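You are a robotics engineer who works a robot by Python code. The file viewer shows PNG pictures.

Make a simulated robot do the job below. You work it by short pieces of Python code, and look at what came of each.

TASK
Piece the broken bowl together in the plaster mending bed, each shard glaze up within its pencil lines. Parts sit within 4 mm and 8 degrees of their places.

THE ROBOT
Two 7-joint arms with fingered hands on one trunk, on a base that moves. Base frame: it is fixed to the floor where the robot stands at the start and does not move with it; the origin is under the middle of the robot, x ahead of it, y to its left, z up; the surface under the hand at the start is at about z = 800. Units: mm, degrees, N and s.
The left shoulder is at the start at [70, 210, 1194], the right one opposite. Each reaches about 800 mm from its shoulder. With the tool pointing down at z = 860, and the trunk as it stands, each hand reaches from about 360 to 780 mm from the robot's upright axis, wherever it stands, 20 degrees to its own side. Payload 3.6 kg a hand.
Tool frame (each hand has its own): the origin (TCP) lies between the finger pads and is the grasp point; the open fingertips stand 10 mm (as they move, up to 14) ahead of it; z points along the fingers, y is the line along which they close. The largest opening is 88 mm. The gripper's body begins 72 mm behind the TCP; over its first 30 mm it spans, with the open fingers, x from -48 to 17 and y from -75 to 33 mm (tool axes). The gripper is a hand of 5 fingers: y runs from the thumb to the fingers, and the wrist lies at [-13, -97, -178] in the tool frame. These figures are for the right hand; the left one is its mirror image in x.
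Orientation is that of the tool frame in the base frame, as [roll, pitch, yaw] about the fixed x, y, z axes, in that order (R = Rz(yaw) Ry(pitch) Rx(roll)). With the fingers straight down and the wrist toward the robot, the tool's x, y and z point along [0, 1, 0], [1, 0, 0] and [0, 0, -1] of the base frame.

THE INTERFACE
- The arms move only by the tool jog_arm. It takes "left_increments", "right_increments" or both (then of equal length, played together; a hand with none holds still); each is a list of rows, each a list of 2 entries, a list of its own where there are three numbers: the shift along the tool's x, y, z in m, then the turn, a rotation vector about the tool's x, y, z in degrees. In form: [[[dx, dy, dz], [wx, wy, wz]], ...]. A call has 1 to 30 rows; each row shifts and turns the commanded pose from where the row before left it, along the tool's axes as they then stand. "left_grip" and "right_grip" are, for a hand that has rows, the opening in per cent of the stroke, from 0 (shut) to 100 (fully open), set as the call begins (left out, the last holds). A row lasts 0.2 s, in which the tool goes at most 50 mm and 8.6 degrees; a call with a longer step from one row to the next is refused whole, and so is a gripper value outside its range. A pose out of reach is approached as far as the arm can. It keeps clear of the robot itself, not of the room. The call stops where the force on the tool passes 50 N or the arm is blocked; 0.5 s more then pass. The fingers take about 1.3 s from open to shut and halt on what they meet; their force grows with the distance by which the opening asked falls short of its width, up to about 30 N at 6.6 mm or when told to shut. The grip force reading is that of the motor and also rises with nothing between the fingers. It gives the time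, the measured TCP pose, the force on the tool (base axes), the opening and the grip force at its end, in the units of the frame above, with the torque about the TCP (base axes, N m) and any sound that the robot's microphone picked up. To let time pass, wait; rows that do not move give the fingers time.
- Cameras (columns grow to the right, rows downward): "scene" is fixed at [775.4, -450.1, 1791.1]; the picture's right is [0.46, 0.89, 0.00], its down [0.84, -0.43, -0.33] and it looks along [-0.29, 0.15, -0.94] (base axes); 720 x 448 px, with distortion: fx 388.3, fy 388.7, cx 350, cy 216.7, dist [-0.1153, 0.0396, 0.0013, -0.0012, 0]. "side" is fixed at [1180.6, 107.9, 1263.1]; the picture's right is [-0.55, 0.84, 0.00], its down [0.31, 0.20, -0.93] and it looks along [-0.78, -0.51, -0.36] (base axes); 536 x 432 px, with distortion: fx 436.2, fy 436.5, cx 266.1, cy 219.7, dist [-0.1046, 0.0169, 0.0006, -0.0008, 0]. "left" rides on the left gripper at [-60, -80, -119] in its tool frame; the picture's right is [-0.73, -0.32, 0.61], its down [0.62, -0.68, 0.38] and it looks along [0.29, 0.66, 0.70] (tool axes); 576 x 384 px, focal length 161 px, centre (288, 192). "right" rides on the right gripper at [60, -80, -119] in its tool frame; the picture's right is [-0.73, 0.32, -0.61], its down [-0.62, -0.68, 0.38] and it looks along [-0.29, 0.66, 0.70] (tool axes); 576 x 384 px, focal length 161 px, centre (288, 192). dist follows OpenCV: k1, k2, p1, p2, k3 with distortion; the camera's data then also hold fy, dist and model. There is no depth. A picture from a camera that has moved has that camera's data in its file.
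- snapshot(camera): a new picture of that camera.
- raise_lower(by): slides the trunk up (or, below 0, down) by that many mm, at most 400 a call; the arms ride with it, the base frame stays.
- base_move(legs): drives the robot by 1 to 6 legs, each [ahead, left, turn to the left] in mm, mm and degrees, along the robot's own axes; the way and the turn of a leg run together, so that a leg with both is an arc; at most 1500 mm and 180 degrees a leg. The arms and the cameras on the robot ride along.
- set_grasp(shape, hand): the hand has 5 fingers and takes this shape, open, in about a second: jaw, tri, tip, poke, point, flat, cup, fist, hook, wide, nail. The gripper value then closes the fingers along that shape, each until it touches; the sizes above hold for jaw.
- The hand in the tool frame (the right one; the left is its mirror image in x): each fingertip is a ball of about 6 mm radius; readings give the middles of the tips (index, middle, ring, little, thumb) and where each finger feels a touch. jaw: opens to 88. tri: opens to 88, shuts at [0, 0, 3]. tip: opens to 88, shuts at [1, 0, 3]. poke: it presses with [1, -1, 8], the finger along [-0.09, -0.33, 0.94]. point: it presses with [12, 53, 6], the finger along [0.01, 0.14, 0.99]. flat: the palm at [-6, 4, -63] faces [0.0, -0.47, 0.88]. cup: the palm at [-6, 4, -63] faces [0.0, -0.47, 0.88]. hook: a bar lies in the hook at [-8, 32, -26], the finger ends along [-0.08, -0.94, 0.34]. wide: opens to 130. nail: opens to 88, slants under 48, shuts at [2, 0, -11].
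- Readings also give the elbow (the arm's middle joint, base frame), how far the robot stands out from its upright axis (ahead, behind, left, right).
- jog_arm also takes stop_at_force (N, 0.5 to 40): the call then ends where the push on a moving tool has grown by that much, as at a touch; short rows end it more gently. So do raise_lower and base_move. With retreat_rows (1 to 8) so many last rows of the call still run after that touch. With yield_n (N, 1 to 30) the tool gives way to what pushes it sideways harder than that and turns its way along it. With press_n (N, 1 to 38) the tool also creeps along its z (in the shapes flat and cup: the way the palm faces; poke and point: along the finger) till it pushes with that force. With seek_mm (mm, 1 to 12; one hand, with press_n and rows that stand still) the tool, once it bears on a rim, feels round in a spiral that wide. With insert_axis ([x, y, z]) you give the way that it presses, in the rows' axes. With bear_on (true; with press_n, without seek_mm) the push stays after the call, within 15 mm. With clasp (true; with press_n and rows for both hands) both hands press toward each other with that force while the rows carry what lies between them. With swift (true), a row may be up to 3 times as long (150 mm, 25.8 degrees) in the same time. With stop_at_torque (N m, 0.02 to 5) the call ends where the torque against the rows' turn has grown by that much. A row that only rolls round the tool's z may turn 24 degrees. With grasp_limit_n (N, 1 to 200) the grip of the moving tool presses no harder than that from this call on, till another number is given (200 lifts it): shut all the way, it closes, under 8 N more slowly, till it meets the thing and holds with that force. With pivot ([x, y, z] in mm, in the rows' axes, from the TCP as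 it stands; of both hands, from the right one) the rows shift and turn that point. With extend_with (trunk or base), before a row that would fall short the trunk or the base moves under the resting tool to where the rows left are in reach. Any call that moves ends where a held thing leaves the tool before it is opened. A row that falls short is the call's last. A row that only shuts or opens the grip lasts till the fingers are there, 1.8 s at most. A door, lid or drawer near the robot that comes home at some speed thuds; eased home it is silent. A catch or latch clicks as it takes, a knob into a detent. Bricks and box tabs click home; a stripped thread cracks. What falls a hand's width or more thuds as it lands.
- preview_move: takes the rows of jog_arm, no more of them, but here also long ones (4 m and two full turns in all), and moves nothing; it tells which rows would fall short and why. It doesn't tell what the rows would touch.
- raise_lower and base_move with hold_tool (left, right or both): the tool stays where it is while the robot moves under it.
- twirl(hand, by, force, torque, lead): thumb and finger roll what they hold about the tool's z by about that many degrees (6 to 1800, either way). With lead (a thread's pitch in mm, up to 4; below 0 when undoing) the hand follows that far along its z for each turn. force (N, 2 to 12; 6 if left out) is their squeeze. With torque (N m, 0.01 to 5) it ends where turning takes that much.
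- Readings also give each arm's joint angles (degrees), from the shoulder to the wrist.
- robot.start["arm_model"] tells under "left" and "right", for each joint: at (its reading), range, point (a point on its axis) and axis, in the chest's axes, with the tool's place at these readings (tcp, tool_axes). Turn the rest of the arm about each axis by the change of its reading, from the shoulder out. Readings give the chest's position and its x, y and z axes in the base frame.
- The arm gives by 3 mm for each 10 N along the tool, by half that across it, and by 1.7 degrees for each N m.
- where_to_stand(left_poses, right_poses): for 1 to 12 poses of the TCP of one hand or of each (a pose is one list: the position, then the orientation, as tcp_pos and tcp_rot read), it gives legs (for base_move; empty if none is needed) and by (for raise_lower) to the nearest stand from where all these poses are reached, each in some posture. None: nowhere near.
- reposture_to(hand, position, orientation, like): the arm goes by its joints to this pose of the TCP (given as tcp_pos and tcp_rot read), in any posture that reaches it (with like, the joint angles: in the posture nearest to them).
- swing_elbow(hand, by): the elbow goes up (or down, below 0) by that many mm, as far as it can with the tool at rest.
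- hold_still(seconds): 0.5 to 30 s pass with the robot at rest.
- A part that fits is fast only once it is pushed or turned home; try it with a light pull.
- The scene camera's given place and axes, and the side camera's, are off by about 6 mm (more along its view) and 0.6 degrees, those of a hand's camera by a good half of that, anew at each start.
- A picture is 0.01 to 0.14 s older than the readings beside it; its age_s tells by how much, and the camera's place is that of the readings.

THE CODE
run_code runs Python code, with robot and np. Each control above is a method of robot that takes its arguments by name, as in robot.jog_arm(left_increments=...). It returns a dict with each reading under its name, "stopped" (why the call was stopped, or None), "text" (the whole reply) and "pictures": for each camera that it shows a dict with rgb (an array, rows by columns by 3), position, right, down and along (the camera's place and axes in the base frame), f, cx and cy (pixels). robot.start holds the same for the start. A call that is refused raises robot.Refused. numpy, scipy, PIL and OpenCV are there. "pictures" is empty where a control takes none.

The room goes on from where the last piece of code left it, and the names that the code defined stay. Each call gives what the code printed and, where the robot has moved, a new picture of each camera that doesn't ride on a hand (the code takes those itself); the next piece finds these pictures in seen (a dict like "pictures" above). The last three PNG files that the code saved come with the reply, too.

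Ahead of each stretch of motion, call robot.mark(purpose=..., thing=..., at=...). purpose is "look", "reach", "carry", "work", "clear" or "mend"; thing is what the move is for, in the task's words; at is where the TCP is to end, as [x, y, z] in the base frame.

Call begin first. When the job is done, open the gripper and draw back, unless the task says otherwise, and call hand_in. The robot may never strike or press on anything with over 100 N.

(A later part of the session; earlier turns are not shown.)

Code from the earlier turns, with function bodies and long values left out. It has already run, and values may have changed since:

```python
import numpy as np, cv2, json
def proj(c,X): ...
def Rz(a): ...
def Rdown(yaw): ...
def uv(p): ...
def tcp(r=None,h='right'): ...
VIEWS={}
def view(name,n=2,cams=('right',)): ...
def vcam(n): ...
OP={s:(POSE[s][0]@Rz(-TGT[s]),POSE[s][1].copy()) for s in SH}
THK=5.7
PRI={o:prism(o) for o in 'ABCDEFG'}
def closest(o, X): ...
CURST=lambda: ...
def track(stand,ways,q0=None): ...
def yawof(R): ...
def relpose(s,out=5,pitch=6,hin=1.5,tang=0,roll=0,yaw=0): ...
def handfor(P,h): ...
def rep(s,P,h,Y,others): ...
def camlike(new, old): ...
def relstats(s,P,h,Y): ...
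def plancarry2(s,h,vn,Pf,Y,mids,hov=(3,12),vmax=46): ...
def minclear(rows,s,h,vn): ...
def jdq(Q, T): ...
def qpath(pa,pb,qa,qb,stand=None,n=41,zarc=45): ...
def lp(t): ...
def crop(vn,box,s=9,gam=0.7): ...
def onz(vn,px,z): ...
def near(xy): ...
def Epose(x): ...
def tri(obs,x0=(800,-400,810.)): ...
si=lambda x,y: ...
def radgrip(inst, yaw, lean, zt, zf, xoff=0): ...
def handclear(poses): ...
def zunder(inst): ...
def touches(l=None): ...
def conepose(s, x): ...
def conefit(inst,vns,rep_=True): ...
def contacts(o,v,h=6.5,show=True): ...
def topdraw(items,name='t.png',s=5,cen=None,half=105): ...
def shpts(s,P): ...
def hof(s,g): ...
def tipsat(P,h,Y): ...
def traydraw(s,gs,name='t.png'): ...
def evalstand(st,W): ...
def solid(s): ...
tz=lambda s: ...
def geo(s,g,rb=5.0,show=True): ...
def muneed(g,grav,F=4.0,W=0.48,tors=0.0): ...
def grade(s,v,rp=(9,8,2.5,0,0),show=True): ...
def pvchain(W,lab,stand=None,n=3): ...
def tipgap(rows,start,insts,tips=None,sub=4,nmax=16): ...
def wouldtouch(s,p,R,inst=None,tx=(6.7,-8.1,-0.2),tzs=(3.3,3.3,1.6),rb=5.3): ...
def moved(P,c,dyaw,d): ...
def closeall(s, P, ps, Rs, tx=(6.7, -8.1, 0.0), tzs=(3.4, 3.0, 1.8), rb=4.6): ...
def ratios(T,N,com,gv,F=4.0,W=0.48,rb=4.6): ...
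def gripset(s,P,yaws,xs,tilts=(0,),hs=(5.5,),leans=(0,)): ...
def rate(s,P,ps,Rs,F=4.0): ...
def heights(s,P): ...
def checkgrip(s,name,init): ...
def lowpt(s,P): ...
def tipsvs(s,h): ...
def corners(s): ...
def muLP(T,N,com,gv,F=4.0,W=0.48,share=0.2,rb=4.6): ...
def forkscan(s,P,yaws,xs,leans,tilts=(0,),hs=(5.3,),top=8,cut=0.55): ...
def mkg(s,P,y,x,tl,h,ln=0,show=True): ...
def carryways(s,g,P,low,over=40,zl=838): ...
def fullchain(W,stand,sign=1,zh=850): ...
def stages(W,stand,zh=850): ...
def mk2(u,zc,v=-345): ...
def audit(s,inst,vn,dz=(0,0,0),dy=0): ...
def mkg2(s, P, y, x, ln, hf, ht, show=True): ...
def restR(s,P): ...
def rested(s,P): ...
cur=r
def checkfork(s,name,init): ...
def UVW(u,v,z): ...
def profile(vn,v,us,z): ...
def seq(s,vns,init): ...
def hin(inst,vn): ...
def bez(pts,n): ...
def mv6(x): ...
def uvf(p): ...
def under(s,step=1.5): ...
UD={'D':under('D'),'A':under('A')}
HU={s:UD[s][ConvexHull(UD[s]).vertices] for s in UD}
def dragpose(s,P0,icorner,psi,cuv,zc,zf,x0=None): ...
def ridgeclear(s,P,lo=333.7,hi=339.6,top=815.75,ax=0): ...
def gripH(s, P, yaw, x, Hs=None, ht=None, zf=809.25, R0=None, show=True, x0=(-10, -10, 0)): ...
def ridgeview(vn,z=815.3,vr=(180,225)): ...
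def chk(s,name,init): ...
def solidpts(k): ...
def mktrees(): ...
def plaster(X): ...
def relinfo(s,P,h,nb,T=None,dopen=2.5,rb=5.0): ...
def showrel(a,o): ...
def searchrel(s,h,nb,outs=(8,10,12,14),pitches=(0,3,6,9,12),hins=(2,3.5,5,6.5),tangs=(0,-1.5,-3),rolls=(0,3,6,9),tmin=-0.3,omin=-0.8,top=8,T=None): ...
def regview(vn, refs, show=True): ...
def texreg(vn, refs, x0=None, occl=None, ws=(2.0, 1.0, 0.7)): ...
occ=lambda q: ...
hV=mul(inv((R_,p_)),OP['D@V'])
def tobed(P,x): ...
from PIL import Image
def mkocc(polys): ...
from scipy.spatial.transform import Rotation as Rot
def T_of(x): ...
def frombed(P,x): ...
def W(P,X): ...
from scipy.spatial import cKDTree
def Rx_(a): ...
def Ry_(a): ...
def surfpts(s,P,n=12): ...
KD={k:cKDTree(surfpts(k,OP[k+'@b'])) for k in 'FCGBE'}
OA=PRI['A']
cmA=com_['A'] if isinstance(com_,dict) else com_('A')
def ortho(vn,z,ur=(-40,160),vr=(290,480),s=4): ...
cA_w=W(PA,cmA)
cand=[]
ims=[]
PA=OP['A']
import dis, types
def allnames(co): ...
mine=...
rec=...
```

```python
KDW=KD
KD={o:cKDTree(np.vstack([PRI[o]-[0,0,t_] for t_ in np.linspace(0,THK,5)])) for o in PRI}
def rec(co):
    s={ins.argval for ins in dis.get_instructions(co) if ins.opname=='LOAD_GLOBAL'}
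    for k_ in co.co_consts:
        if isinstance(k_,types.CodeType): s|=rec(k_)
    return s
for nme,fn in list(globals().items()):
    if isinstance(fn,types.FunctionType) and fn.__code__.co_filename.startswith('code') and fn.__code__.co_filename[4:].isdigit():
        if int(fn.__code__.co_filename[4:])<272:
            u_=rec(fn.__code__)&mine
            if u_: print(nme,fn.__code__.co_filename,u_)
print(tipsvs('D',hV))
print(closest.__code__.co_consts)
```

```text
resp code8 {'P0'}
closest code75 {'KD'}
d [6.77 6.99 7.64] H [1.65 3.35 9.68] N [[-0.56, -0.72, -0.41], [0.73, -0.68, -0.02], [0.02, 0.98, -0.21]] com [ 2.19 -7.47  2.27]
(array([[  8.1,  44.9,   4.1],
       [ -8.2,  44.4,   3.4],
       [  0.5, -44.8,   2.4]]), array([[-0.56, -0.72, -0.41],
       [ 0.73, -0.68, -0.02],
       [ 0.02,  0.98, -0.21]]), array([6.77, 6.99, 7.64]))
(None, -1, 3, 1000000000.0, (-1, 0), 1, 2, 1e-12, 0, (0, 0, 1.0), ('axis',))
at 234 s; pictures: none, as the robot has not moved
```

```python
print('right fork'); r1=forkscan('A',PA,np.arange(-72,-45,3),np.arange(-8,9,2),(0,),top=6,cut=0.8)
print('left fork'); r2=forkscan('A',PA,np.arange(42,75,3),np.arange(-8,9,2),(0,),top=6,cut=0.8)
print(type(r1), type(UD), np.shape(UD) if not isinstance(UD,dict) else UD.keys(), type(HU), np.shape(HU) if not isinstance(HU,dict) else HU.keys())
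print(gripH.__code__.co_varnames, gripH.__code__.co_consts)
```

```text
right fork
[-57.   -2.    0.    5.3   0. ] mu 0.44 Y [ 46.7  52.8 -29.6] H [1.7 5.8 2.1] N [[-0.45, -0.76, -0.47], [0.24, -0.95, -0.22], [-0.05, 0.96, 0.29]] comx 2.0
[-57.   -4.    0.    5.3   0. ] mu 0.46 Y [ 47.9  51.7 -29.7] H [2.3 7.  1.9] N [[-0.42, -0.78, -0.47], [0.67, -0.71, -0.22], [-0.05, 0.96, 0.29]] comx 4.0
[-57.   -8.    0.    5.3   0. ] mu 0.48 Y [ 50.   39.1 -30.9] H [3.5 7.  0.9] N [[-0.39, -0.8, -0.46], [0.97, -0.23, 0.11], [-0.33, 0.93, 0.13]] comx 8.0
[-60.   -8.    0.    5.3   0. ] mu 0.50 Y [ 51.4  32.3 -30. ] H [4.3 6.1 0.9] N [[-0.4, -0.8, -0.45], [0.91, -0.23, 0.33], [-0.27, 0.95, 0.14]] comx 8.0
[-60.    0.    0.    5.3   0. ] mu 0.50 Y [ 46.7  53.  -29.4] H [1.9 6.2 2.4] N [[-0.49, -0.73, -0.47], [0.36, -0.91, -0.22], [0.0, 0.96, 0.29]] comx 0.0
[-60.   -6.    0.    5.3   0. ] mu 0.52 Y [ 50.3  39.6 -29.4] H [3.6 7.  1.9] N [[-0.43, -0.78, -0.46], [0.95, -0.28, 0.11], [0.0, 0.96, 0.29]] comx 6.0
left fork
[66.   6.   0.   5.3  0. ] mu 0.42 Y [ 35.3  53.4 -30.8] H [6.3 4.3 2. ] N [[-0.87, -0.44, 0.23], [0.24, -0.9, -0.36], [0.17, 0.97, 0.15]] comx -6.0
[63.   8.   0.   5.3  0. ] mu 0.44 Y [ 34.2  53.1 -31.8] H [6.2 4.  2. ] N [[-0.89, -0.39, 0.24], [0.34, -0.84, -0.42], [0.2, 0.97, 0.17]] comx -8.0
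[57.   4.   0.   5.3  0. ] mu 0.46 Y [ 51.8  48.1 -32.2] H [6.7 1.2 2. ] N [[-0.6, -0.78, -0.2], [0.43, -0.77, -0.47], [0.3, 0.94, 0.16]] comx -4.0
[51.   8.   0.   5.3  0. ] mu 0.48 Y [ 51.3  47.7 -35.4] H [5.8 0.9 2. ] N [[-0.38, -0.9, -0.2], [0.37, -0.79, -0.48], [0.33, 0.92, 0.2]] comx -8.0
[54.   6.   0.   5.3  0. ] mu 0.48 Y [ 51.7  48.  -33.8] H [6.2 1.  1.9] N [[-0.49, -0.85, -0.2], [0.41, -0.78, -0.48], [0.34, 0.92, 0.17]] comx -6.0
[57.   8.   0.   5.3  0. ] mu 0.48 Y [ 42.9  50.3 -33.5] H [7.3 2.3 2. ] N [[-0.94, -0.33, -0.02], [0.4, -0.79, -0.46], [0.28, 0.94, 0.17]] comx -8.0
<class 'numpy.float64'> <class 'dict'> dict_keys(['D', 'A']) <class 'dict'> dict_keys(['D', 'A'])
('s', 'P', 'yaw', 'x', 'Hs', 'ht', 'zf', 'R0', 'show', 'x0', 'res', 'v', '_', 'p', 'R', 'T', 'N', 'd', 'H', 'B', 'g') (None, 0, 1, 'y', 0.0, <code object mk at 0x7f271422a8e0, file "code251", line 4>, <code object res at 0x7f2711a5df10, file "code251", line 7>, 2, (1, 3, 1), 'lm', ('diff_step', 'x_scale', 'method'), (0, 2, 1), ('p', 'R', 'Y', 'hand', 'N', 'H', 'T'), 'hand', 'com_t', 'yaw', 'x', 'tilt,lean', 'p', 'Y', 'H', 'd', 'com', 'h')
at 234 s; pictures: none, as the robot has not moved
```

```python
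from scipy.optimize import minimize
print(UD['A'].shape,HU['A'].shape)
ZF,ZT,ZB=808.85,815.3,802.8; VLO,VHI=453.5,459.5
O3=UVW(0,0,0); U3=UVW(1,0,0)-O3; V3=UVW(0,1,0)-O3
def vof(X): return (X-O3)@V3
def uof(X): return (X-O3)@U3
def hfield(v): return np.where(v<VLO,ZF,np.where(v<=VHI,ZT,ZB))
UA=UD['A']
def poseA(dyaw,cu,cv,a,b,z=None):
    R_=Rot.from_rotvec(np.radians(a)*U3+np.radians(b)*V3).as_matrix()@Rz(dyaw)@PA[0]
    c_=UVW(cu,cv,0); t_=c_-R_@cmA
    X=UA@R_.T+t_; v_=vof(X)
    # smooth the frame's edges a little for the optimiser
    h_=np.maximum(np.where(v_<(VLO+VHI)/2,ZF,ZB),ZT-3*np.maximum(0,np.maximum(VLO-v_,v_-VHI))-0*v_)
    zz=(h_-X[:,2]).max()
    return (R_,t_+[0,0,zz]),zz
def settle(dyaw,cu,cv,x0=(0,0)):
    best=None
    o=minimize(lambda y:poseA(dyaw,cu,cv,*y)[1],x0,method='Nelder-Mead',options=dict(initial_simplex=np.array(x0)+np.array([[0,0],[3,0],[0,3]]),xatol=0.05,fatol=0.005))
    P_,zz=poseA(dyaw,cu,cv,*o.x); return P_,o.x,zz
print(Rz(90)[:2,:2])
# key outline points: corners + thumb spots
azA=np.degrees(np.arctan2(OA[:,1],OA[:,0])); rA=np.hypot(OA[:,0],OA[:,1])
iL=649+np.argmin(abs(rA[649:901]-52)); iR=np.argmin(abs(rA[0:272]-52)); print(iL,iR,OA[iL],OA[iR])
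def bott(P_,i): 
    w=W(P_,OA[i]-[0,0,THK]); return w
def report(P_):
    s=''
    for nm,i in (('cR',272),('thL',iL),('cL',649),('thR',iR)):
        w=bott(P_,i); s+=' %s v%.0f h%.1f'%(nm,vof(w),w[2]-hfield(vof(w)))
    return s
print('flat',report(settle(0,73,366)[0]))
for dy in (0,-20,-41,-60):
    for cv in (420,430,440,446,456,468,475,482,490):
        P_,ab,zz=settle(dy,80,cv); print(dy,cv,np.round(ab,1),'comz %.1f'%zz,report(P_))
```

```text
(1977, 3) (1977, 3)
[[ 0. -1.]
 [ 1.  0.]]
805 113 [ 47.9  -20.33  31.6 ] [ 18.21 -48.83  31.65]
flat  cR v410 h6.2 thL v340 h2.0 cL v352 h6.3 thR v366 h2.4
0 420 [-7.  -6.3] comz 814.3  cR v464 h22.1 thL v394 h0.1 cL v406 h0.9 thR v420 h7.3
0 430 [-4.9  1.6] comz 816.4  cR v474 h19.7 thL v404 h3.5 cL v416 h9.9 thR v430 h5.5
0 440 [-7.   0.5] comz 817.2  cR v484 h22.5 thL v414 h3.3 cL v426 h9.3 thR v440 h6.9
0 446 [-7.8  0.9] comz 817.8  cR v490 h23.6 thL v420 h3.6 cL v432 h10.1 thR v446 h7.3
0 456 [0.2 0. ] comz 819.0  cR v500 h18.9 thL v430 h8.4 cL v442 h12.6 thR v456 h2.5
0 468 [18.6 -1.7] comz 816.0  cR v511 h2.6 thL v443 h13.8 cL v455 h6.2 thR v468 h12.9
0 475 [15.6 -2.2] comz 814.3  cR v519 h3.3 thL v449 h10.7 cL v462 h15.9 thR v475 h11.4
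0 482 [12.9 -2.9] comz 813.0  cR v526 h4.3 thL v456 h1.7 cL v468 h13.4 thR v482 h10.5
0 490 [ 9.9 -4.6] comz 811.9  cR v534 h6.1 thL v464 h11.6 cL v476 h10.2 thR v490 h10.2
-20 420 [-3.9 -7.6] comz 814.0  cR v454 h8.6 thL v397 h0.1 cL v423 h1.2 thR v411 h6.8
-20 430 [-5.5  0.1] comz 816.6  cR v464 h20.0 thL v407 h3.7 cL v432 h10.4 thR v421 h5.6
-20 440 [-6.4  0.4] comz 817.4  cR v474 h21.0 thL v417 h4.2 cL v442 h11.5 thR v431 h6.1
-20 446 [-7.3  0.1] comz 818.0  cR v480 h22.4 thL v423 h4.3 cL v448 h11.8 thR v437 h6.7
-20 456 [0.2 0.1] comz 819.0  cR v490 h18.9 thL v433 h8.4 cL v459 h6.1 thR v447 h8.9
-20 468 [19.2 -1.3] comz 816.1  cR v502 h5.6 thL v445 h13.0 cL v471 h13.6 thR v459 h3.4
-20 475 [15.9 -1.2] comz 814.4  cR v509 h5.9 thL v452 h10.0 cL v478 h12.2 thR v466 h13.7
-20 482 [13.7 -1.5] comz 813.3  cR v516 h6.3 thL v459 h1.5 cL v485 h10.9 thR v473 h12.4
-20 490 [11.5 -2.4] comz 812.3  cR v524 h7.1 thL v467 h11.9 cL v493 h9.3 thR v481 h11.4
-41 420 [0.1 0.3] comz 812.5  cR v439 h6.3 thL v403 h2.0 cL v440 h6.2 thR v402 h2.4
-41 430 [-5.3 -0.1] comz 816.7  cR v449 h12.6 thL v413 h4.4 cL v450 h12.0 thR v412 h5.0
-41 440 [-6.3 -0.1] comz 817.4  cR v459 h7.2 thL v423 h4.8 cL v460 h19.1 thR v422 h5.4
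-41 446 [-7.   0.4] comz 818.0  cR v465 h20.2 thL v429 h5.4 cL v466 h20.3 thR v428 h5.6
-41 456 [0.1 0.2] comz 819.0  cR v475 h18.9 thL v439 h8.4 cL v476 h18.6 thR v438 h8.9
-41 468 [19.   0.4] comz 815.9  cR v487 h9.4 thL v451 h11.2 cL v488 h9.2 thR v450 h11.8
-41 475 [15.9  0.3] comz 814.4  cR v494 h9.0 thL v458 h2.3 cL v495 h8.7 thR v457 h2.9
-41 482 [13.9  0.5] comz 813.4  cR v501 h8.5 thL v465 h13.3 cL v502 h8.6 thR v464 h13.7
-41 490 [12.   0.4] comz 812.5  cR v510 h8.3 thL v473 h11.7 cL v510 h8.2 thR v472 h12.2
-60 420 [-3.6  7.8] comz 813.8  cR v424 h1.4 thL v410 h5.8 cL v453 h14.2 thR v396 h0.3
-60 430 [-5.4 -0.3] comz 816.7  cR v433 h11.3 thL v420 h4.9 cL v463 h19.1 thR v406 h4.4
-60 440 [-6.5  0.4] comz 817.4  cR v443 h11.5 thL v430 h5.8 cL v473 h21.0 thR v416 h4.5
-60 446 [-7.5  0.9] comz 818.0  cR v449 h11.8 thL v436 h6.4 cL v479 h22.4 thR v422 h4.6
-60 456 [0.1 0.2] comz 819.0  cR v460 h18.9 thL v446 h8.4 cL v490 h18.6 thR v432 h8.9
-60 468 [18.9  0.6] comz 816.1  cR v472 h14.4 thL v458 h2.6 cL v501 h5.1 thR v445 h13.9
-60 475 [15.6  3. ] comz 814.5  cR v479 h11.0 thL v465 h13.9 cL v508 h6.8 thR v451 h10.3
-60 482 [13.4  1.9] comz 813.3  cR v486 h11.0 thL v472 h11.9 cL v515 h6.2 thR v458 h2.1
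-60 490 [11.5  2.6] comz 812.4  cR v494 h9.6 thL v480 h11.0 cL v524 h6.9 thR v466 h12.7
at 234 s; pictures: none, as the robot has not moved
```

```python
PL,ab,zz=settle(0,73,487); print(ab,zz,report(PL))
def tab(s,P_,yaws,xs,Hs,zf,x0=(0,0,0)):
    out=[]
    for y in yaws:
        for x_ in xs:
            try: g=gripH(s,P_,y,x_,Hs=Hs,zf=zf,show=False,x0=x0)
            except Exception as e: print(y,x_,e); continue
            out.append((y,x_,g))
    return out
g=gripH('A',PL,-9,4,Hs=(3.6,2.2,8.8),zf=803,x0=(0,0,0)); print(g.keys()); print({k:np.round(v,2) if not isinstance(v,tuple) else '' for k,v in g.items()})
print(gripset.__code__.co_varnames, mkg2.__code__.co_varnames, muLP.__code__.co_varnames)
```

```text
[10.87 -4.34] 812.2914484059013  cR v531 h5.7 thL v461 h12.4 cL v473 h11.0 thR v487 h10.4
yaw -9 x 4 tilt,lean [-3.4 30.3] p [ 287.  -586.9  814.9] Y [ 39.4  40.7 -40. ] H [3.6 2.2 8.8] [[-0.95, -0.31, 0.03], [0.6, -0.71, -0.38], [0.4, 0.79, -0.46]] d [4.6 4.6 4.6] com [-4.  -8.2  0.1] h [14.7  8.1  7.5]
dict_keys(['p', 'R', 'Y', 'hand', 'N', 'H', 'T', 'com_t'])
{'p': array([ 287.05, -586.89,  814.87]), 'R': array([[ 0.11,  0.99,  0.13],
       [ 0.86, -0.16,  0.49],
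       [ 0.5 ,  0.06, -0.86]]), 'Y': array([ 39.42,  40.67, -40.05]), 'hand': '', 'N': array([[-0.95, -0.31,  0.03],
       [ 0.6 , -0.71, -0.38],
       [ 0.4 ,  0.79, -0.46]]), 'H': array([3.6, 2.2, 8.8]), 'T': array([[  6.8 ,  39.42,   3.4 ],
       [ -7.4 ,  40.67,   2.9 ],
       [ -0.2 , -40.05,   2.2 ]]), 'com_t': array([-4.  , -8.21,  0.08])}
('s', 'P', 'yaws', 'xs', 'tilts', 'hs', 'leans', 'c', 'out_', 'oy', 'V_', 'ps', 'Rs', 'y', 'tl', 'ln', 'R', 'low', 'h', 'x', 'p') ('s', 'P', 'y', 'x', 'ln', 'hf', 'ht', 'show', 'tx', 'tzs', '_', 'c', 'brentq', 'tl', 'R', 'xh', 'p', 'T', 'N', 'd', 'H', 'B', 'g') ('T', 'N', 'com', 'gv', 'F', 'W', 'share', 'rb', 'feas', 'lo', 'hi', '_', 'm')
at 234 s; pictures: none, as the robot has not moved
```

```python
from scipy.optimize import least_squares
def Rgrip(yaw,tilt,lean): return Rdown(yaw)@Rx_(-tilt)@Ry_(lean)
print(np.round(Rgrip(-9,5,0),2),np.round(Rgrip(-9,0,20),2),sep='\n')
def gA(P_,yaw,x_,lean,Hrim,Hth=None,hth=None,irim=1,show=True,s='A'):
    c_=W(P_,cmA)
    def mk(y):
        R_=Rgrip(yaw,y[0],lean); p_=c_+R_@np.array([x_,8.0,y[1]]); return p_,R_
    def ev(y):
        p_,R_=mk(y); T,N,d,H,B=closeall(s,P_,p_[None],R_[None]); return T[0],N[0],d[0],H[0],B[0]
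    def res(y):
        T,N,d,H,B=ev(y)
        return [H[irim]-Hrim,(H[2]-Hth) if Hth is not None else (hfield(vof(B[2]))+hth-B[2,2])]
    best=None
    for y0 in ((0,0),(5,-3),(-5,-3)):
        o=least_squares(res,y0,diff_step=None,x_scale=(1,1),method='trf',jac=lambda y:np.array([(np.array(res(y+e_*0.3))-np.array(res(y-e_*0.3)))/0.6 for e_ in np.eye(2)]).T,max_nfev=25)
        if best is None or o.cost<best.cost: best=o
        if best.cost<0.01: break
    y=best.x; p_,R_=mk(y); T,N,d,H,B=ev(y)
    # centre the hand between the contacts
    sh_=(T[:2,1].mean()+T[2,1])/2; p_=p_+R_[:,1]*sh_; T=T.copy(); T[:,1]-=sh_
    com=R_.T@(c_-p_); hh=B[:,2]-hfield(vof(B))
    g=dict(p=p_,R=R_,T=T,N=N,H=H,B=B,com=com,h=hh,hand=(R_.T@P_[0],R_.T@(P_[1]-p_)))
    if show: print('yaw',yaw,'x',x_,'lean',lean,'tilt %.1f'%y[0],'Y',np.round(T[:,1],1),'H',np.round(H,1),np.round(N,2).tolist(),'com',np.round(com,1),'h',np.round(hh,1),'v',np.round(vof(B)),'cost %.2f'%best.cost)
    return g
for lean in (15,25):
  for yaw,x_ in ((-6,2),(-3,0),(-3,2),(0,0),(0,2),(0,4),(3,2),(3,4),(6,4),(6,6)):
    g=gA(PL,yaw,x_,lean,2.2,8.8)
```

```text
[[ 0.16  0.98  0.09]
 [ 0.99 -0.16 -0.01]
 [ 0.    0.09 -1.  ]]
[[ 0.15  0.99  0.05]
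 [ 0.93 -0.16  0.34]
 [ 0.34  0.   -0.94]]
yaw -6 x 2 lean 15 tilt 2.6 Y [ 41.  39. -40.] H [7.5 2.2 8.8] [[-0.9, -0.39, -0.19], [0.51, -0.7, -0.5], [0.23, 0.8, -0.55]] com [-2.  -9.3  0.6] h [11.3  8.   7. ] v [469. 483. 491.] cost 0.00
yaw -3 x 0 lean 15 tilt 3.4 Y [ 39.7  38.9 -39.3] H [7.4 2.2 8.8] [[-0.89, -0.44, -0.14], [0.55, -0.67, -0.5], [0.19, 0.79, -0.59]] com [-0.  -9.6  0.7] h [11.5  8.3  6.2] v [468. 482. 494.] cost 0.00
yaw -3 x 2 lean 15 tilt 3.8 Y [ 36.3  41.5 -38.9] H [6.9 2.2 8.8] [[-0.9, -0.44, -0.01], [0.52, -0.69, -0.5], [0.18, 0.79, -0.59]] com [-2.  -8.8  0.7] h [12.1  9.3  6.5] v [467. 480. 492.] cost 0.00
yaw 0 x 0 lean 15 tilt 4.4 Y [ 35.7  41.6 -38.6] H [6.7 2.2 8.8] [[-0.87, -0.48, 0.04], [0.56, -0.66, -0.5], [0.15, 0.81, -0.57]] com [ 0.  -9.1  1. ] h [12.4  9.6  6. ] v [467. 479. 496.] cost 0.00
yaw 0 x 2 lean 15 tilt 4.9 Y [ 32.4  44.1 -38.2] H [6.2 2.2 8.8] [[-0.87, -0.48, 0.16], [0.54, -0.68, -0.5], [0.14, 0.81, -0.58]] com [-2.  -8.5  1. ] h [12.9 10.7  6.3] v [467. 476. 494.] cost 0.00
yaw 0 x 4 lean 15 tilt 5.3 Y [ 29.2  46.3 -37.8] H [5.5 2.2 8.8] [[-0.85, -0.46, 0.26], [0.19, -0.89, -0.4], [0.14, 0.82, -0.55]] com [-4.  -7.7  1.2] h [13.5 11.9  6.7] v [466. 474. 492.] cost 0.00
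yaw 3 x 2 lean 15 tilt 6.2 Y [ 29.1  46.  -37.6] H [5.  2.2 8.8] [[-0.82, -0.51, 0.26], [0.04, -0.95, -0.32], [0.1, 0.83, -0.55]] com [-2.  -8.   1.4] h [13.9 12.6  6. ] v [466. 473. 495.] cost 0.00
yaw 3 x 4 lean 15 tilt 7.2 Y [ 26.3  46.9 -36.6] H [3.8 2.2 8.8] [[-0.83, -0.49, 0.26], [-0.44, -0.9, -0.07], [0.1, 0.85, -0.53]] com [-4.  -6.9  1.8] h [14.9 14.3  6.4] v [466. 472. 494.] cost 0.00
yaw 6 x 4 lean 15 tilt 9.1 Y [ 25.3  44.5 -34.9] H [1.8 2.2 8.8] [[-0.7, -0.7, 0.15], [-0.79, -0.57, 0.23], [0.05, 0.83, -0.55]] com [-4.  -5.6  2.3] h [16.1 15.9  5.9] v [466. 471. 495.] cost 0.00
yaw 6 x 6 lean 15 tilt 9.0 Y [ 24.5  43.  -33.8] H [1.8 2.2 8.8] [[-0.7, -0.7, 0.15], [-0.8, -0.55, 0.25], [0.05, 0.86, -0.51]] com [-6.  -4.3  2.3] h [16.2 16.   6.5] v [465. 470. 494.] cost 0.00
yaw -6 x 2 lean 25 tilt 3.7 Y [ 39.3  39.8 -39.6] H [5.  2.2 8.8] [[-0.92, -0.37, 0.11], [0.59, -0.69, -0.42], [0.32, 0.79, -0.53]] com [-2.  -9.   0.6] h [13.8  8.3  6.9] v [469. 482. 491.] cost 0.00
yaw -3 x 0 lean 25 tilt 4.4 Y [ 38.2  39.8 -39. ] H [4.8 2.2 8.8] [[-0.9, -0.42, 0.11], [0.6, -0.68, -0.41], [0.28, 0.8, -0.53]] com [ 0.  -9.2  1.2] h [14.   8.6  6.2] v [469. 481. 494.] cost 0.00
yaw -3 x 2 lean 25 tilt 4.8 Y [ 34.5  42.5 -38.5] H [4.2 2.2 8.8] [[-0.9, -0.42, 0.11], [0.61, -0.68, -0.41], [0.28, 0.8, -0.53]] com [-2.  -8.4  0.9] h [14.5  9.6  6.6] v [468. 479. 492.] cost 0.00
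yaw 0 x 0 lean 25 tilt 5.4 Y [ 34.1  42.4 -38.3] H [3.9 2.2 8.8] [[-0.88, -0.46, 0.11], [0.62, -0.68, -0.4], [0.24, 0.82, -0.52]] com [-0.  -8.7  1.5] h [14.7  9.9  6. ] v [468. 478. 496.] cost 0.00
yaw 0 x 2 lean 25 tilt 5.8 Y [ 30.7  45.  -37.9] H [3.4 2.2 8.8] [[-0.88, -0.47, 0.11], [0.6, -0.69, -0.41], [0.23, 0.82, -0.52]] com [-2.  -8.1  1.2] h [15.1 11.   6.3] v [468. 476. 494.] cost 0.00
yaw 0 x 4 lean 25 tilt 6.5 Y [ 27.5  46.9 -37.2] H [2.6 2.2 8.8] [[-0.88, -0.47, 0.1], [0.11, -0.93, -0.35], [0.23, 0.81, -0.54]] com [-4.  -7.3  0.9] h [15.7 12.4  6.6] v [467. 474. 492.] cost 0.00
yaw 3 x 2 lean 25 tilt 7.4 Y [ 27.8  46.5 -37.1] H [2.  2.2 8.8] [[-0.84, -0.53, 0.1], [-0.03, -0.96, -0.29], [0.19, 0.83, -0.53]] com [-2.  -7.6  1.6] h [16.1 13.   5.9] v [467. 473. 495.] cost 0.00
yaw 3 x 4 lean 25 tilt 8.4 Y [ 25.2  47.  -36.1] H [0.8 2.2 8.8] [[-0.85, -0.53, 0.1], [-0.55, -0.83, -0.1], [0.18, 0.85, -0.5]] com [-4.  -6.5  1.7] h [17.1 14.8  6.3] v [467. 472. 494.] cost 0.00
yaw 6 x 4 lean 25 tilt 9.9 Y [ 24.9  44.3 -34.6] H [-0.7  2.2  8.8] [[-0.71, -0.68, 0.16], [-0.81, -0.57, 0.09], [0.14, 0.86, -0.5]] com [-4.  -5.3  2.2] h [18.1 15.9  6. ] v [466. 471. 495.] cost 0.00
yaw 6 x 6 lean 25 tilt 10.0 Y [ 24.1  42.7 -33.4] H [-0.6  2.2  8.8] [[-0.71, -0.69, 0.14], [-0.81, -0.57, 0.09], [0.14, 0.86, -0.5]] com [-6.  -4.1  1.7] h [18.2 15.9  6.4] v [465. 470. 494.] cost 0.00
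at 234 s; pictures: none, as the robot has not moved
```

```python
DY=-15
for cv in (480,484,488,492,496):
    P_,ab,zz=settle(DY,80,cv,x0=(12,-2)); print(cv,np.round(ab,1),report(P_))
PL,ab,zz=settle(DY,80,487,x0=(12,-2))
G2={}
for lean,yaw,x_,Ht in ((20,-4,1,7.6),(20,-6,2,7.6),(25,-4,1,7.6),(25,-6,2,7.6),(20,-2,0,7.6),(20,-8,3,7.6),(20,-4,1,8.4)):
    G2[(lean,yaw,x_,Ht)]=gA(PL,yaw+DY,x_,lean,2.4,Ht)
g2=G2[(25,-4,1,7.6)]
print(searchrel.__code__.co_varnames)
o=searchrel('A',g2['hand'],['E','C'],tangs=(0,1.5,3),rolls=(0,-3,-6,-9),T=g2['T'])
```

```text
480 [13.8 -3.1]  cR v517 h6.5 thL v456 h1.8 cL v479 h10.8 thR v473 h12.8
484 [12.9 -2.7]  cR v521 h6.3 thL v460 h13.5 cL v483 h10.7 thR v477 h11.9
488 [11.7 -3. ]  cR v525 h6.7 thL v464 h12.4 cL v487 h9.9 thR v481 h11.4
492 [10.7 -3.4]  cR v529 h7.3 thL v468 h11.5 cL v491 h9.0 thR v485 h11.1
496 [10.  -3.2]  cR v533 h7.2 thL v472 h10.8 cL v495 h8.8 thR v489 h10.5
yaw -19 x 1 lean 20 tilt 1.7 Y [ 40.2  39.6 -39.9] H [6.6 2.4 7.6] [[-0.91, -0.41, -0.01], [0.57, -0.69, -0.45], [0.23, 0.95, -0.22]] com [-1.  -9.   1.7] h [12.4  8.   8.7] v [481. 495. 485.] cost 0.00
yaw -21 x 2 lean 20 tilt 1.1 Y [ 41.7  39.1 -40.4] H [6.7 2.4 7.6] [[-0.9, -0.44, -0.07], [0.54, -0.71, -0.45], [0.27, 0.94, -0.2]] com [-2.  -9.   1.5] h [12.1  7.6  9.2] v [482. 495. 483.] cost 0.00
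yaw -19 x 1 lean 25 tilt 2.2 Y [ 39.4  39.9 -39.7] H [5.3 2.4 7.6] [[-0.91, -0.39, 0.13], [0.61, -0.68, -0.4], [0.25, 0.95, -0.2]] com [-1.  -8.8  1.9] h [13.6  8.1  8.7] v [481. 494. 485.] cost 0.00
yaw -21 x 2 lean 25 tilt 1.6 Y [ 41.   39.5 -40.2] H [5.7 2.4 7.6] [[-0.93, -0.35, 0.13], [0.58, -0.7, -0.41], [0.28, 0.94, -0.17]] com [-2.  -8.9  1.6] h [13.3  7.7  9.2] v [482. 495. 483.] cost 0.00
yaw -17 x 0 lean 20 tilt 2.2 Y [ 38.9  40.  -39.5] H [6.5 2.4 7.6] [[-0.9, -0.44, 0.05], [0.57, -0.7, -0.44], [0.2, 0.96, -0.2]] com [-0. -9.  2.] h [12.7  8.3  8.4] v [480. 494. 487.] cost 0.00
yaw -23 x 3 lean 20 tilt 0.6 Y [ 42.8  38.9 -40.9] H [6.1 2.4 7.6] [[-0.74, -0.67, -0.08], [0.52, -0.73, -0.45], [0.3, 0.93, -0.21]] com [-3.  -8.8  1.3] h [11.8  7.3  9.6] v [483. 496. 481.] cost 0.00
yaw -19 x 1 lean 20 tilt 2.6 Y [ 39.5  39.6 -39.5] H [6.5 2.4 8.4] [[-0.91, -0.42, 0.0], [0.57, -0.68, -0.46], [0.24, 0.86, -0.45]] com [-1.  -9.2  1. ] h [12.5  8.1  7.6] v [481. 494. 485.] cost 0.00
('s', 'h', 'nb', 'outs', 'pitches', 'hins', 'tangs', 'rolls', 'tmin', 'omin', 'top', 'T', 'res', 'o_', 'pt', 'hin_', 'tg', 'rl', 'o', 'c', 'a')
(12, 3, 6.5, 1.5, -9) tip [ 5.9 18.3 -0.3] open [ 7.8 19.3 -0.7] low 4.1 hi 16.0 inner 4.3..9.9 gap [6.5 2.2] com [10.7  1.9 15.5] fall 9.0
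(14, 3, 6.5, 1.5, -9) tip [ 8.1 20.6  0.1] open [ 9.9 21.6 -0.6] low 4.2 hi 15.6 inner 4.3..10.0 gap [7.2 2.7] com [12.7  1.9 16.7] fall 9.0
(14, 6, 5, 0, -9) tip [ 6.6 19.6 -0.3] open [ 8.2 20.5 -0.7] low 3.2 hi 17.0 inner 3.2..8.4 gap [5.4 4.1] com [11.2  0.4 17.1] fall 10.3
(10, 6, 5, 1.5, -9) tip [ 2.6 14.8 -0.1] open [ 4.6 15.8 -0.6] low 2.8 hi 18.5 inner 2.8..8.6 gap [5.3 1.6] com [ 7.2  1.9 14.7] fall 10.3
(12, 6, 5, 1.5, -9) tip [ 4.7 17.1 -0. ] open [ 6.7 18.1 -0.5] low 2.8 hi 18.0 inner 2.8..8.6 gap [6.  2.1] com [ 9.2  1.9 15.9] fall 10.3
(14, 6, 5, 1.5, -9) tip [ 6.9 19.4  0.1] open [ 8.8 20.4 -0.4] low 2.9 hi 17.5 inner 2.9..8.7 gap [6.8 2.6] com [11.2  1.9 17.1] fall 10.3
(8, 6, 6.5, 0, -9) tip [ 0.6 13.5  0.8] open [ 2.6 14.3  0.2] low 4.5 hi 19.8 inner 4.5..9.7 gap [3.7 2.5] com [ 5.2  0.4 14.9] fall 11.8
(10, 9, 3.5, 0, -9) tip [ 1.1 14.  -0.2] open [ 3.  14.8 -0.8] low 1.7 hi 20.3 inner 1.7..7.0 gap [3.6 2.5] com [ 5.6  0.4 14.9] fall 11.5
at 234 s; pictures: none, as the robot has not moved
```

```python
o=searchrel('A',g2['hand'],['E','C'],outs=(10,12,14),pitches=(-3,0,3,6),hins=(3.5,5,6.5,8),tangs=(0,1.5,3),rolls=(-6,-9,-12,-15),T=g2['T'],top=8)
print(type(o), o[0] if isinstance(o,list) else '')
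Prel=relpose('A',12,3,6.5,1.5,-9); hrel=handfor(Prel,g2['hand']); print(np.round(hrel[0],1),np.round(hrel[1],2),yawof(hrel[1]))
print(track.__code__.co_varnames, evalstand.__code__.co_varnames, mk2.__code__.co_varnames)
print(CURST())
```

```text
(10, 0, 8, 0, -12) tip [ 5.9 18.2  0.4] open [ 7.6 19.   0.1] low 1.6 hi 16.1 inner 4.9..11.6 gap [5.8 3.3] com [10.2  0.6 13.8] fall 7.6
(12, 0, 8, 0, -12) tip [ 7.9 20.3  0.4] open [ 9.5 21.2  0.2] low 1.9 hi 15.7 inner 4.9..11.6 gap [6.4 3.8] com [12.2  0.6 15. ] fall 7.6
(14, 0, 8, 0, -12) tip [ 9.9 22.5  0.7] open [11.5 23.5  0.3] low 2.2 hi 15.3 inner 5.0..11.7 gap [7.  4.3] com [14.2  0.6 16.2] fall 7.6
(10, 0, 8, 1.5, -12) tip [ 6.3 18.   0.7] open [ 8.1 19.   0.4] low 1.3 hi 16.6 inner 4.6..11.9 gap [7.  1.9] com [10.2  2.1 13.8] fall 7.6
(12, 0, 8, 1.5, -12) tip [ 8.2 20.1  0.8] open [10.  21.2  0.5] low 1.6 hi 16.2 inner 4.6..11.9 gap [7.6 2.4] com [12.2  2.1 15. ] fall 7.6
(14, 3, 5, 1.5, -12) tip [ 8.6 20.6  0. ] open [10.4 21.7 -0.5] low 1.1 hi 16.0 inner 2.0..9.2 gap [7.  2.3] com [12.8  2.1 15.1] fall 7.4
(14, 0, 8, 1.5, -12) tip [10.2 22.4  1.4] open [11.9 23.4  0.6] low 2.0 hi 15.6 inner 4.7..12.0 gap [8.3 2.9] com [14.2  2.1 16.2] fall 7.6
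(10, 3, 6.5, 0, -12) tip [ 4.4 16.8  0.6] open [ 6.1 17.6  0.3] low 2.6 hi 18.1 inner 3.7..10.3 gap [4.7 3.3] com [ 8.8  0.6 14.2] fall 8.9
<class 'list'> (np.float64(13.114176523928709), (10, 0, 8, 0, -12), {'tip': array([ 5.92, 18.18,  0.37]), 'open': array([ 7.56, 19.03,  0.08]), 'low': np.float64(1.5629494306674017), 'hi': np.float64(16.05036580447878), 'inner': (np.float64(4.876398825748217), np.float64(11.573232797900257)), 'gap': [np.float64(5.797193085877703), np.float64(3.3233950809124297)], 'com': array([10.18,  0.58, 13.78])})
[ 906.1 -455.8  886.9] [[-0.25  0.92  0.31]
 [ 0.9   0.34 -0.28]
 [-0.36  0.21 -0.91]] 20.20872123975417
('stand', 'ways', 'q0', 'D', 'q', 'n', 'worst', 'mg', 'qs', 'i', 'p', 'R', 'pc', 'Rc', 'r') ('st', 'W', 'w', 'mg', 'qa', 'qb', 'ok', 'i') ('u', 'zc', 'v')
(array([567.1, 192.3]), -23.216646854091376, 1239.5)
at 234 s; pictures: none, as the robot has not moved
```

```python
G1={}
for lean in (5,12):
  for yaw,x_ in ((-8,3),(-6,2),(-4,1),(-4,3),(-2,0),(-2,2),(0,1),(2,0),(2,3)):
    g=gA(PA,yaw,x_,lean,2.2,hth=5.9); G1[(lean,yaw,x_)]=g
    print('     mu',np.round(muLP(g['T'],g['N'],g['com'],g['R'].T@np.array([0,0,-1.]),F=5.0),2))
```

```text
yaw -8 x 3 lean 5 tilt 0.1 Y [ 43.1  38.4 -40.7] H [6.5 2.2 2.7] [[-0.58, -0.79, -0.2], [0.51, -0.74, -0.44], [0.26, 0.95, 0.19]] com [-3.  -9.   4.1] h [5.5 4.7 5.9] v [349. 363. 369.] cost 0.00
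     mu 0.46
yaw -6 x 2 lean 5 tilt 0.2 Y [ 42.4  38.4 -40.4] H [6.9 2.2 2.8] [[-0.73, -0.66, -0.18], [0.51, -0.74, -0.43], [0.23, 0.96, 0.19]] com [-2.  -9.3  4.3] h [5.7 4.9 5.9] v [348. 363. 371.] cost 0.00
     mu 0.54
yaw -4 x 1 lean 5 tilt 0.4 Y [ 41.4  38.6 -40. ] H [7.3 2.2 2.9] [[-0.88, -0.45, -0.15], [0.53, -0.73, -0.43], [0.19, 0.96, 0.19]] com [-1.  -9.5  4.4] h [5.9 5.1 5.9] v [347. 362. 372.] cost 0.00
     mu 0.62
yaw -4 x 3 lean 5 tilt 0.8 Y [ 37.8  41.2 -39.5] H [6.5 2.2 2.8] [[-0.92, -0.4, 0.07], [0.51, -0.75, -0.43], [0.19, 0.96, 0.2]] com [-3.  -8.6  4.5] h [6.4 5.7 5.9] v [346. 360. 371.] cost 0.00
     mu 0.62
yaw -2 x 0 lean 5 tilt 0.5 Y [ 40.1  39.  -39.6] H [7.1 2.2 2.9] [[-0.89, -0.45, -0.07], [0.56, -0.71, -0.43], [0.16, 0.97, 0.19]] com [-0.  -9.5  4.6] h [6.  5.3 5.9] v [347. 361. 374.] cost 0.00
     mu 0.68
yaw -2 x 2 lean 5 tilt 0.9 Y [ 36.7  41.5 -39.1] H [6.3 2.2 2.9] [[-0.9, -0.41, 0.15], [0.53, -0.73, -0.43], [0.16, 0.97, 0.2]] com [-2.  -8.7  4.6] h [6.6 5.9 5.9] v [346. 359. 373.] cost 0.00
     mu 0.7
yaw 0 x 1 lean 5 tilt 1.1 Y [ 35.6  41.9 -38.8] H [6.  2.2 2.9] [[-0.87, -0.43, 0.23], [0.56, -0.71, -0.43], [0.12, 0.97, 0.2]] com [-1.  -8.7  4.8] h [6.8 6.1 5.9] v [346. 358. 374.] cost 0.00
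     mu 0.78
yaw 2 x 0 lean 5 tilt 1.3 Y [ 34.7  42.4 -38.5] H [5.6 2.2 3. ] [[-0.85, -0.45, 0.28], [0.56, -0.71, -0.42], [0.09, 0.98, 0.2]] com [-0.  -8.8  5. ] h [7.  6.4 5.9] v [346. 357. 376.] cost 0.00
     mu 0.88
yaw 2 x 3 lean 5 tilt 2.0 Y [ 29.6  46.  -37.8] H [3.8 2.2 2.9] [[-0.85, -0.45, 0.27], [0.33, -0.87, -0.37], [0.09, 0.97, 0.21]] com [-3.  -7.7  5.1] h [7.7 7.5 5.9] v [345. 353. 374.] cost 0.00
     mu 0.68
yaw -8 x 3 lean 12 tilt 0.7 Y [ 43.2  38.2 -40.7] H [4.8 2.2 2.7] [[-0.62, -0.78, -0.08], [0.56, -0.73, -0.38], [0.23, 0.95, 0.23]] com [-3.  -9.1  4.1] h [7.3 4.7 5.9] v [349. 363. 369.] cost 0.00
     mu 0.42
yaw -6 x 2 lean 12 tilt 0.9 Y [ 42.5  38.2 -40.4] H [5.2 2.2 2.8] [[-0.75, -0.67, 0.01], [0.56, -0.74, -0.37], [0.2, 0.95, 0.23]] com [-2.  -9.4  4.4] h [7.4 4.9 5.9] v [348. 363. 371.] cost 0.00
     mu 0.52
yaw -4 x 1 lean 12 tilt 1.0 Y [ 41.5  38.4 -40. ] H [5.7 2.2 2.9] [[-0.87, -0.48, 0.12], [0.58, -0.72, -0.37], [0.16, 0.96, 0.22]] com [-1.  -9.6  4.7] h [7.6 5.1 5.9] v [348. 362. 373.] cost 0.00
     mu 0.62
yaw -4 x 3 lean 12 tilt 1.4 Y [ 37.4  41.2 -39.3] H [4.8 2.2 2.8] [[-0.92, -0.36, 0.16], [0.56, -0.74, -0.37], [0.16, 0.96, 0.23]] com [-3.  -8.5  4.5] h [8.  5.6 5.9] v [347. 360. 371.] cost 0.00
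     mu 0.6
yaw -2 x 0 lean 12 tilt 1.1 Y [ 40.1  38.8 -39.5] H [5.6 2.2 2.9] [[-0.91, -0.39, 0.17], [0.61, -0.7, -0.37], [0.13, 0.97, 0.22]] com [ 0.  -9.5  5. ] h [7.7 5.3 5.9] v [347. 361. 375.] cost 0.00
     mu 0.68
yaw -2 x 2 lean 12 tilt 1.5 Y [ 36.2  41.6 -38.9] H [4.4 2.2 2.9] [[-0.91, -0.39, 0.17], [0.58, -0.72, -0.37], [0.13, 0.97, 0.22]] com [-2.  -8.5  4.8] h [8.2 5.9 5.9] v [347. 359. 373.] cost 0.00
     mu 0.64
yaw 0 x 1 lean 12 tilt 1.7 Y [ 35.2  41.9 -38.6] H [4.  2.2 2.9] [[-0.89, -0.42, 0.17], [0.61, -0.7, -0.37], [0.1, 0.97, 0.22]] com [-1.  -8.6  5. ] h [8.4 6.1 5.9] v [347. 358. 375.] cost 0.00
     mu 0.66
yaw 2 x 0 lean 12 tilt 1.9 Y [ 34.3  42.4 -38.3] H [3.6 2.2 3. ] [[-0.88, -0.44, 0.17], [0.61, -0.71, -0.36], [0.06, 0.97, 0.21]] com [ 0.  -8.6  5.3] h [8.5 6.3 5.9] v [346. 357. 377.] cost 0.00
     mu 0.68
yaw 2 x 3 lean 12 tilt 2.5 Y [ 29.3  46.  -37.6] H [1.9 2.2 2.9] [[-0.88, -0.45, 0.16], [0.42, -0.84, -0.34], [0.06, 0.97, 0.23]] com [-3.  -7.6  5.1] h [9.1 7.4 5.9] v [346. 353. 374.] cost 0.00
     mu 0.48
at 234 s; pictures: none, as the robot has not moved
```

```python
PL,ab,zz=settle(DY,80,486,x0=(12,-2))
g1=gA(PA,1,0,10,1.6,hth=5.9)
g2=gA(PL,1+DY,0,22,2.4,7.7)
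o=searchrel('A',g2['hand'],['E','C'],outs=(10,12),pitches=(0,3),hins=(5,6.5,8),tangs=(0,1.5),rolls=(-9,-12,-15),T=g2['T'],top=4)
Prel=relpose('A',12,0,8,0.5,-12); hrel=handfor(Prel,g2['hand']); print(np.round(hrel[0],1),np.round(hrel[1],2))
g1b=handfor(PL,g1['hand'])
KW=[(g1['p']+[0,0,40],g1['R']),(g1['p'],g1['R']),g1b,(g2['p'],g2['R']),(g2['p']+[0,0,60],g2['R']),(hrel[0]+[0,0,40],hrel[1]),hrel]
def eul(R_): return [float(v) for v in Rot.from_matrix(R_).as_euler('xyz',degrees=True)]
for w_ in KW: print(np.round(w_[0],1),np.round(eul(w_[1]),1))
print(robot.where_to_stand(right_poses=[[float(v) for v in w_[0]]+eul(w_[1]) for w_ in KW]))
am=robot.start['arm_model']['right']; print([j['range'] for j in am['joints']] if isinstance(am,dict) and 'joints' in am else am.keys())
try:
    print(track(CURST(),[tcp()]+KW,cur['right_joint angles']))
except Exception as e:
    import traceback; traceback.print_exc()
```

```text
yaw 1 x 0 lean 10 tilt 1.9 Y [ 35.4  41.9 -38.6] H [3.9 1.6 3. ] [[-0.88, -0.44, 0.2], [0.61, -0.69, -0.39], [0.09, 0.97, 0.22]] com [ 0.  -8.8  5.4] h [8.4 6.7 5.9] v [347. 358. 376.] cost 0.00
yaw -14 x 0 lean 22 tilt 2.8 Y [ 34.4  42.8 -38.6] H [4.9 2.4 7.7] [[-0.86, -0.48, 0.17], [0.59, -0.68, -0.42], [0.16, 0.96, -0.25]] com [-0.  -8.5  2.2] h [13.5  9.1  8.4] v [477. 490. 488.] cost 0.00
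(10, 0, 8, 0, -12) tip [ 1.5 16.1  0.4] open [ 2.  17.2  0.2] low 1.6 hi 16.1 inner 4.9..11.6 gap [5.8 3.3] com [10.2  0.6 13.8] fall 7.6
(12, 3, 5, 0, -12) tip [ 2.  16.5 -0.3] open [ 2.5 17.6 -0.6] low 1.2 hi 16.2 inner 2.2..8.9 gap [4.8 3.1] com [10.8  0.6 13.9] fall 7.4
(12, 0, 8, 0, -12) tip [ 3.4 18.3  0.8] open [ 4.  19.3  0.3] low 1.9 hi 15.7 inner 4.9..11.6 gap [6.4 3.8] com [12.2  0.6 15. ] fall 7.6
(10, 0, 8, 1.5, -12) tip [ 1.1 16.1  0.9] open [ 2.1 17.4  0.5] low 1.3 hi 16.6 inner 4.6..11.9 gap [7.  1.9] com [10.2  2.1 13.8] fall 7.6
[ 906.5 -457.9  886.1] [[-0.32  0.92  0.24]
 [ 0.86  0.39 -0.33]
 [-0.4   0.1  -0.91]]
[ 322.8 -474.2  858.2] [178.1 -10.   91.3]
[ 322.8 -474.2  818.2] [178.1 -10.   91.3]
[ 293.6 -594.2  817.7] [-179.7  -22.4   75.7]
[ 293.4 -592.9  815.2] [176.9 -22.   77.1]
[ 293.4 -592.9  875.2] [176.9 -22.   77.1]
[ 906.5 -457.9  926.1] [173.5  23.5 110.2]
[ 906.5 -457.9  886.1] [173.5  23.5 110.2]
{'stopped': None, 'text': 'legs: None\nby: None', 'legs': None, 'by': None, 'pictures': {}}
dict_keys(['at', 'range', 'point', 'axis', 'slides', 'tcp', 'tool_axes'])
(array([230.37]), array([0.]), array([[  9.13,  60.12, -21.8 , 107.22,  46.75, -43.36,  17.41]]), array([[ 63.21,  69.49, -91.31,  71.58, -48.06,  20.32,  94.64]]))
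at 234 s; pictures: scene, side
```

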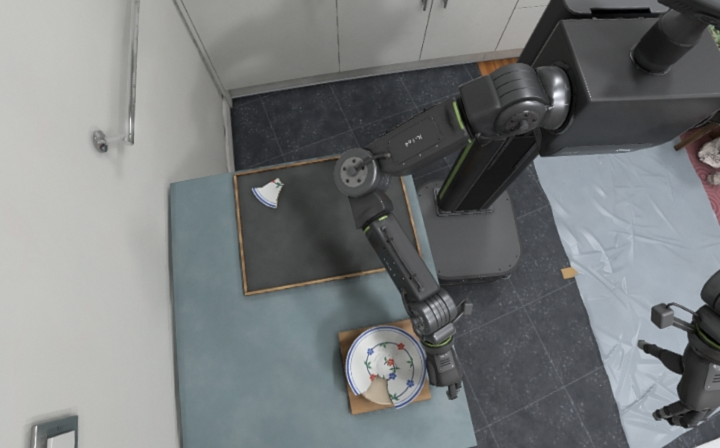

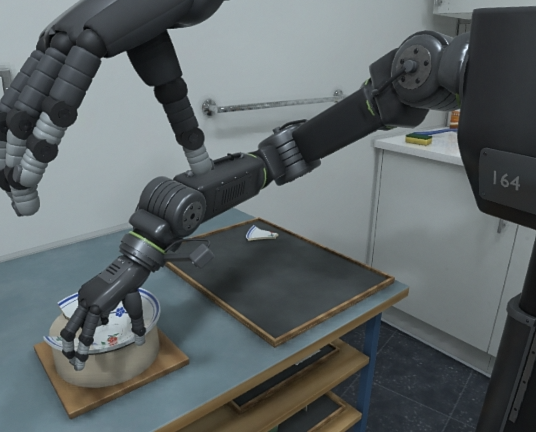

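```python
am=robot.start['arm_model']['right']; print(np.round(am['range']),np.round(am['point']),sep='\n')
pts=np.array(am['point']); print('upper',np.linalg.norm(pts[3]-pts[1]),'fore',np.linalg.norm(pts[5]-pts[3]))
ULO,UHI=-1.5,4.5; ELO,EHI=333.6,339.6
def hf(X,slope=3):
    u_=uof(X); v_=vof(X)
    dout=np.maximum(np.maximum(UHI-u_,u_-ELO),v_-VLO)   # >0: beyond the inner edge
    return np.maximum(np.where(dout<3,ZF,ZB),ZT-slope*np.maximum(0,np.maximum(-dout,dout-6)))
def poseA(dyaw,cu,cv,a,b,P0=None):
    R_=Rot.from_rotvec(np.radians(a)*U3+np.radians(b)*V3).as_matrix()@Rz(dyaw)@PA[0]
    c_=UVW(cu,cv,0); t_=c_-R_@cmA
    X=UA@R_.T+t_; zz=(hf(X)-X[:,2]).max()
    return (R_,t_+[0,0,zz]),zz
def report(P_):
    s=''
    for nm,i in (('cR',272),('thL',iL),('cL',649),('thR',iR2),('inR',1001),('inL',901)):
        w=bott(P_,i); s+=' %s u%.0f h%.1f'%(nm,uof(w),w[2]-hf(w[None],99)[0])
    return s
iR2=np.argmin(abs(rA[0:272]-58))
print('flat',report(PA))
for dy in (0,15,25,35,49,60):
    for cu in (20,25,30,35,40):
        P_,ab,zz=settle(dy,cu,330); print(dy,cu,np.round(ab,1),'comz %.1f'%zz,report(P_))
```

```text
[[ -66.  170.]
 [ -23.  147.]
 [-147.  147.]
 [   2.  144.]
 [-164.  164.]
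 [ -81.   81.]
 [-172.  172.]]
[[  68. -140.    0.]
 [  68. -208.    1.]
 [  34. -292.  -17.]
 [ -19. -500.  -44.]
 [  67. -492.    0.]
 [ 230. -416.   84.]
 [ 263. -416.   40.]]
upper 308.1279442050007 fore 292.7252124433425
flat  cR u52 h6.8 thL u77 h2.0 cL u120 h6.2 thR u48 h2.8 inR u33 h1.5 inL u54 h1.5
0 20 [ 2.3 -7.6] comz 816.4  cR u-1 h5.1 thL u23 h6.3 cL u67 h4.2 thR u-5 h15.6 inR u-21 h17.9 inL u0 h3.1
0 25 [ 4.3 -5.1] comz 815.9  cR u4 h2.1 thL u28 h6.9 cL u72 h6.3 thR u-0 h1.3 inR u-16 h16.7 inL u5 h9.6
0 30 [ 3.5 -4.4] comz 815.3  cR u9 h8.4 thL u33 h6.0 cL u77 h6.1 thR u5 h7.0 inR u-11 h15.3 inL u10 h8.3
0 35 [ 4.  -3.2] comz 815.1  cR u14 h7.3 thL u38 h6.0 cL u82 h7.0 thR u10 h6.2 inR u-6 h14.4 inL u15 h7.9
0 40 [ 2.6 -3.8] comz 814.8  cR u19 h8.3 thL u43 h5.1 cL u87 h5.8 thR u15 h6.3 inR u-1 h1.3 inL u20 h6.8
15 20 [ 2.2 -7.8] comz 816.6  cR u11 h10.0 thL u16 h7.4 cL u61 h5.5 thR u-3 h15.3 inR u-27 h18.6 inL u-10 h16.9
15 25 [ 2.8 -6.5] comz 816.1  cR u16 h8.9 thL u21 h7.2 cL u67 h6.1 thR u2 h1.7 inR u-22 h17.4 inL u-5 h16.2
15 30 [ 2.7 -5.7] comz 815.7  cR u21 h8.5 thL u26 h6.7 cL u72 h6.3 thR u7 h7.5 inR u-17 h16.3 inL u0 h2.8
15 35 [ 2.5 -5.2] comz 815.4  cR u26 h8.2 thL u31 h6.2 cL u77 h6.3 thR u12 h7.0 inR u-12 h15.5 inL u5 h8.5
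15 40 [ 3.  -4.3] comz 815.2  cR u31 h7.4 thL u36 h6.1 cL u82 h6.9 thR u17 h6.3 inR u-7 h14.6 inL u10 h8.1
25 20 [ 2.1 -7.8] comz 816.6  cR u19 h9.0 thL u12 h8.0 cL u56 h6.4 thR u-0 h2.4 inR u-30 h18.7 inL u-16 h17.5
25 25 [ 2.1 -7. ] comz 816.2  cR u24 h8.6 thL u17 h7.5 cL u61 h6.5 thR u5 h8.2 inR u-25 h17.6 inL u-11 h16.6
25 30 [ 2.4 -6.1] comz 815.9  cR u29 h8.0 thL u22 h7.1 cL u66 h6.8 thR u10 h7.4 inR u-20 h16.5 inL u-6 h15.8
25 35 [ 1.9 -5.7] comz 815.5  cR u34 h8.1 thL u27 h6.5 cL u71 h6.5 thR u15 h7.1 inR u-15 h15.7 inL u-1 h2.5
25 40 [ 1.6 -5.3] comz 815.3  cR u39 h8.1 thL u32 h6.1 cL u76 h6.4 thR u20 h6.8 inR u-10 h15.1 inL u4 h1.9
35 20 [ 0.8 -8.2] comz 816.7  cR u28 h9.0 thL u8 h8.2 cL u50 h6.4 thR u3 h2.5 inR u-31 h18.9 inL u-20 h17.7
35 25 [ 1.9 -7.2] comz 816.3  cR u33 h7.8 thL u13 h7.9 cL u55 h7.3 thR u8 h7.9 inR u-26 h17.6 inL u-15 h16.9
35 30 [ 2.  -6.5] comz 815.9  cR u38 h7.5 thL u18 h7.5 cL u60 h7.3 thR u13 h7.3 inR u-21 h16.7 inL u-10 h16.2
35 35 [ 0.9 -6.1] comz 815.6  cR u43 h8.2 thL u23 h6.6 cL u65 h6.5 thR u18 h7.3 inR u-16 h16.0 inL u-5 h15.2
35 40 [ 0.9 -5.6] comz 815.4  cR u48 h8.0 thL u28 h6.3 cL u70 h6.5 thR u23 h6.9 inR u-11 h15.3 inL u-0 h2.1
49 20 [ 0.3 -8.2] comz 816.7  cR u39 h7.8 thL u2 h2.2 cL u40 h7.5 thR u8 h8.3 inR u-30 h18.6 inL u-25 h18.0
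49 25 [ 0.3 -7.4] comz 816.3  cR u44 h7.6 thL u7 h8.0 cL u45 h7.4 thR u13 h7.8 inR u-25 h17.6 inL u-20 h17.0
49 30 [ 0.3 -6.8] comz 815.9  cR u49 h7.5 thL u12 h7.4 cL u50 h7.3 thR u18 h7.3 inR u-20 h16.7 inL u-15 h16.1
49 35 [ 0.3 -6.2] comz 815.7  cR u54 h7.5 thL u17 h7.0 cL u55 h7.2 thR u23 h6.9 inR u-15 h15.9 inL u-10 h15.4
49 40 [ 0.3 -5.8] comz 815.4  cR u59 h7.4 thL u22 h6.6 cL u60 h7.1 thR u28 h6.6 inR u-10 h15.3 inL u-5 h14.9
60 20 [ 0.4 -8.4] comz 816.7  cR u48 h6.5 thL u-1 h2.8 cL u31 h8.9 thR u13 h7.7 inR u-27 h18.3 inL u-26 h18.4
60 25 [ 0.2 -7.6] comz 816.3  cR u53 h6.6 thL u4 h2.0 cL u36 h8.5 thR u18 h7.2 inR u-22 h17.3 inL u-21 h17.3
60 30 [-0.9 -6.7] comz 815.9  cR u58 h7.4 thL u9 h7.5 cL u41 h7.4 thR u23 h7.3 inR u-17 h16.6 inL u-16 h16.2
60 35 [-0.9 -6.2] comz 815.7  cR u63 h7.4 thL u14 h7.0 cL u46 h7.2 thR u28 h6.9 inR u-12 h15.9 inL u-11 h15.5
60 40 [-0.2 -5.8] comz 815.4  cR u68 h6.8 thL u19 h6.9 cL u51 h7.7 thR u33 h6.3 inR u-7 h15.2 inL u-6 h15.0
at 234 s; pictures: none, as the robot has not moved
```

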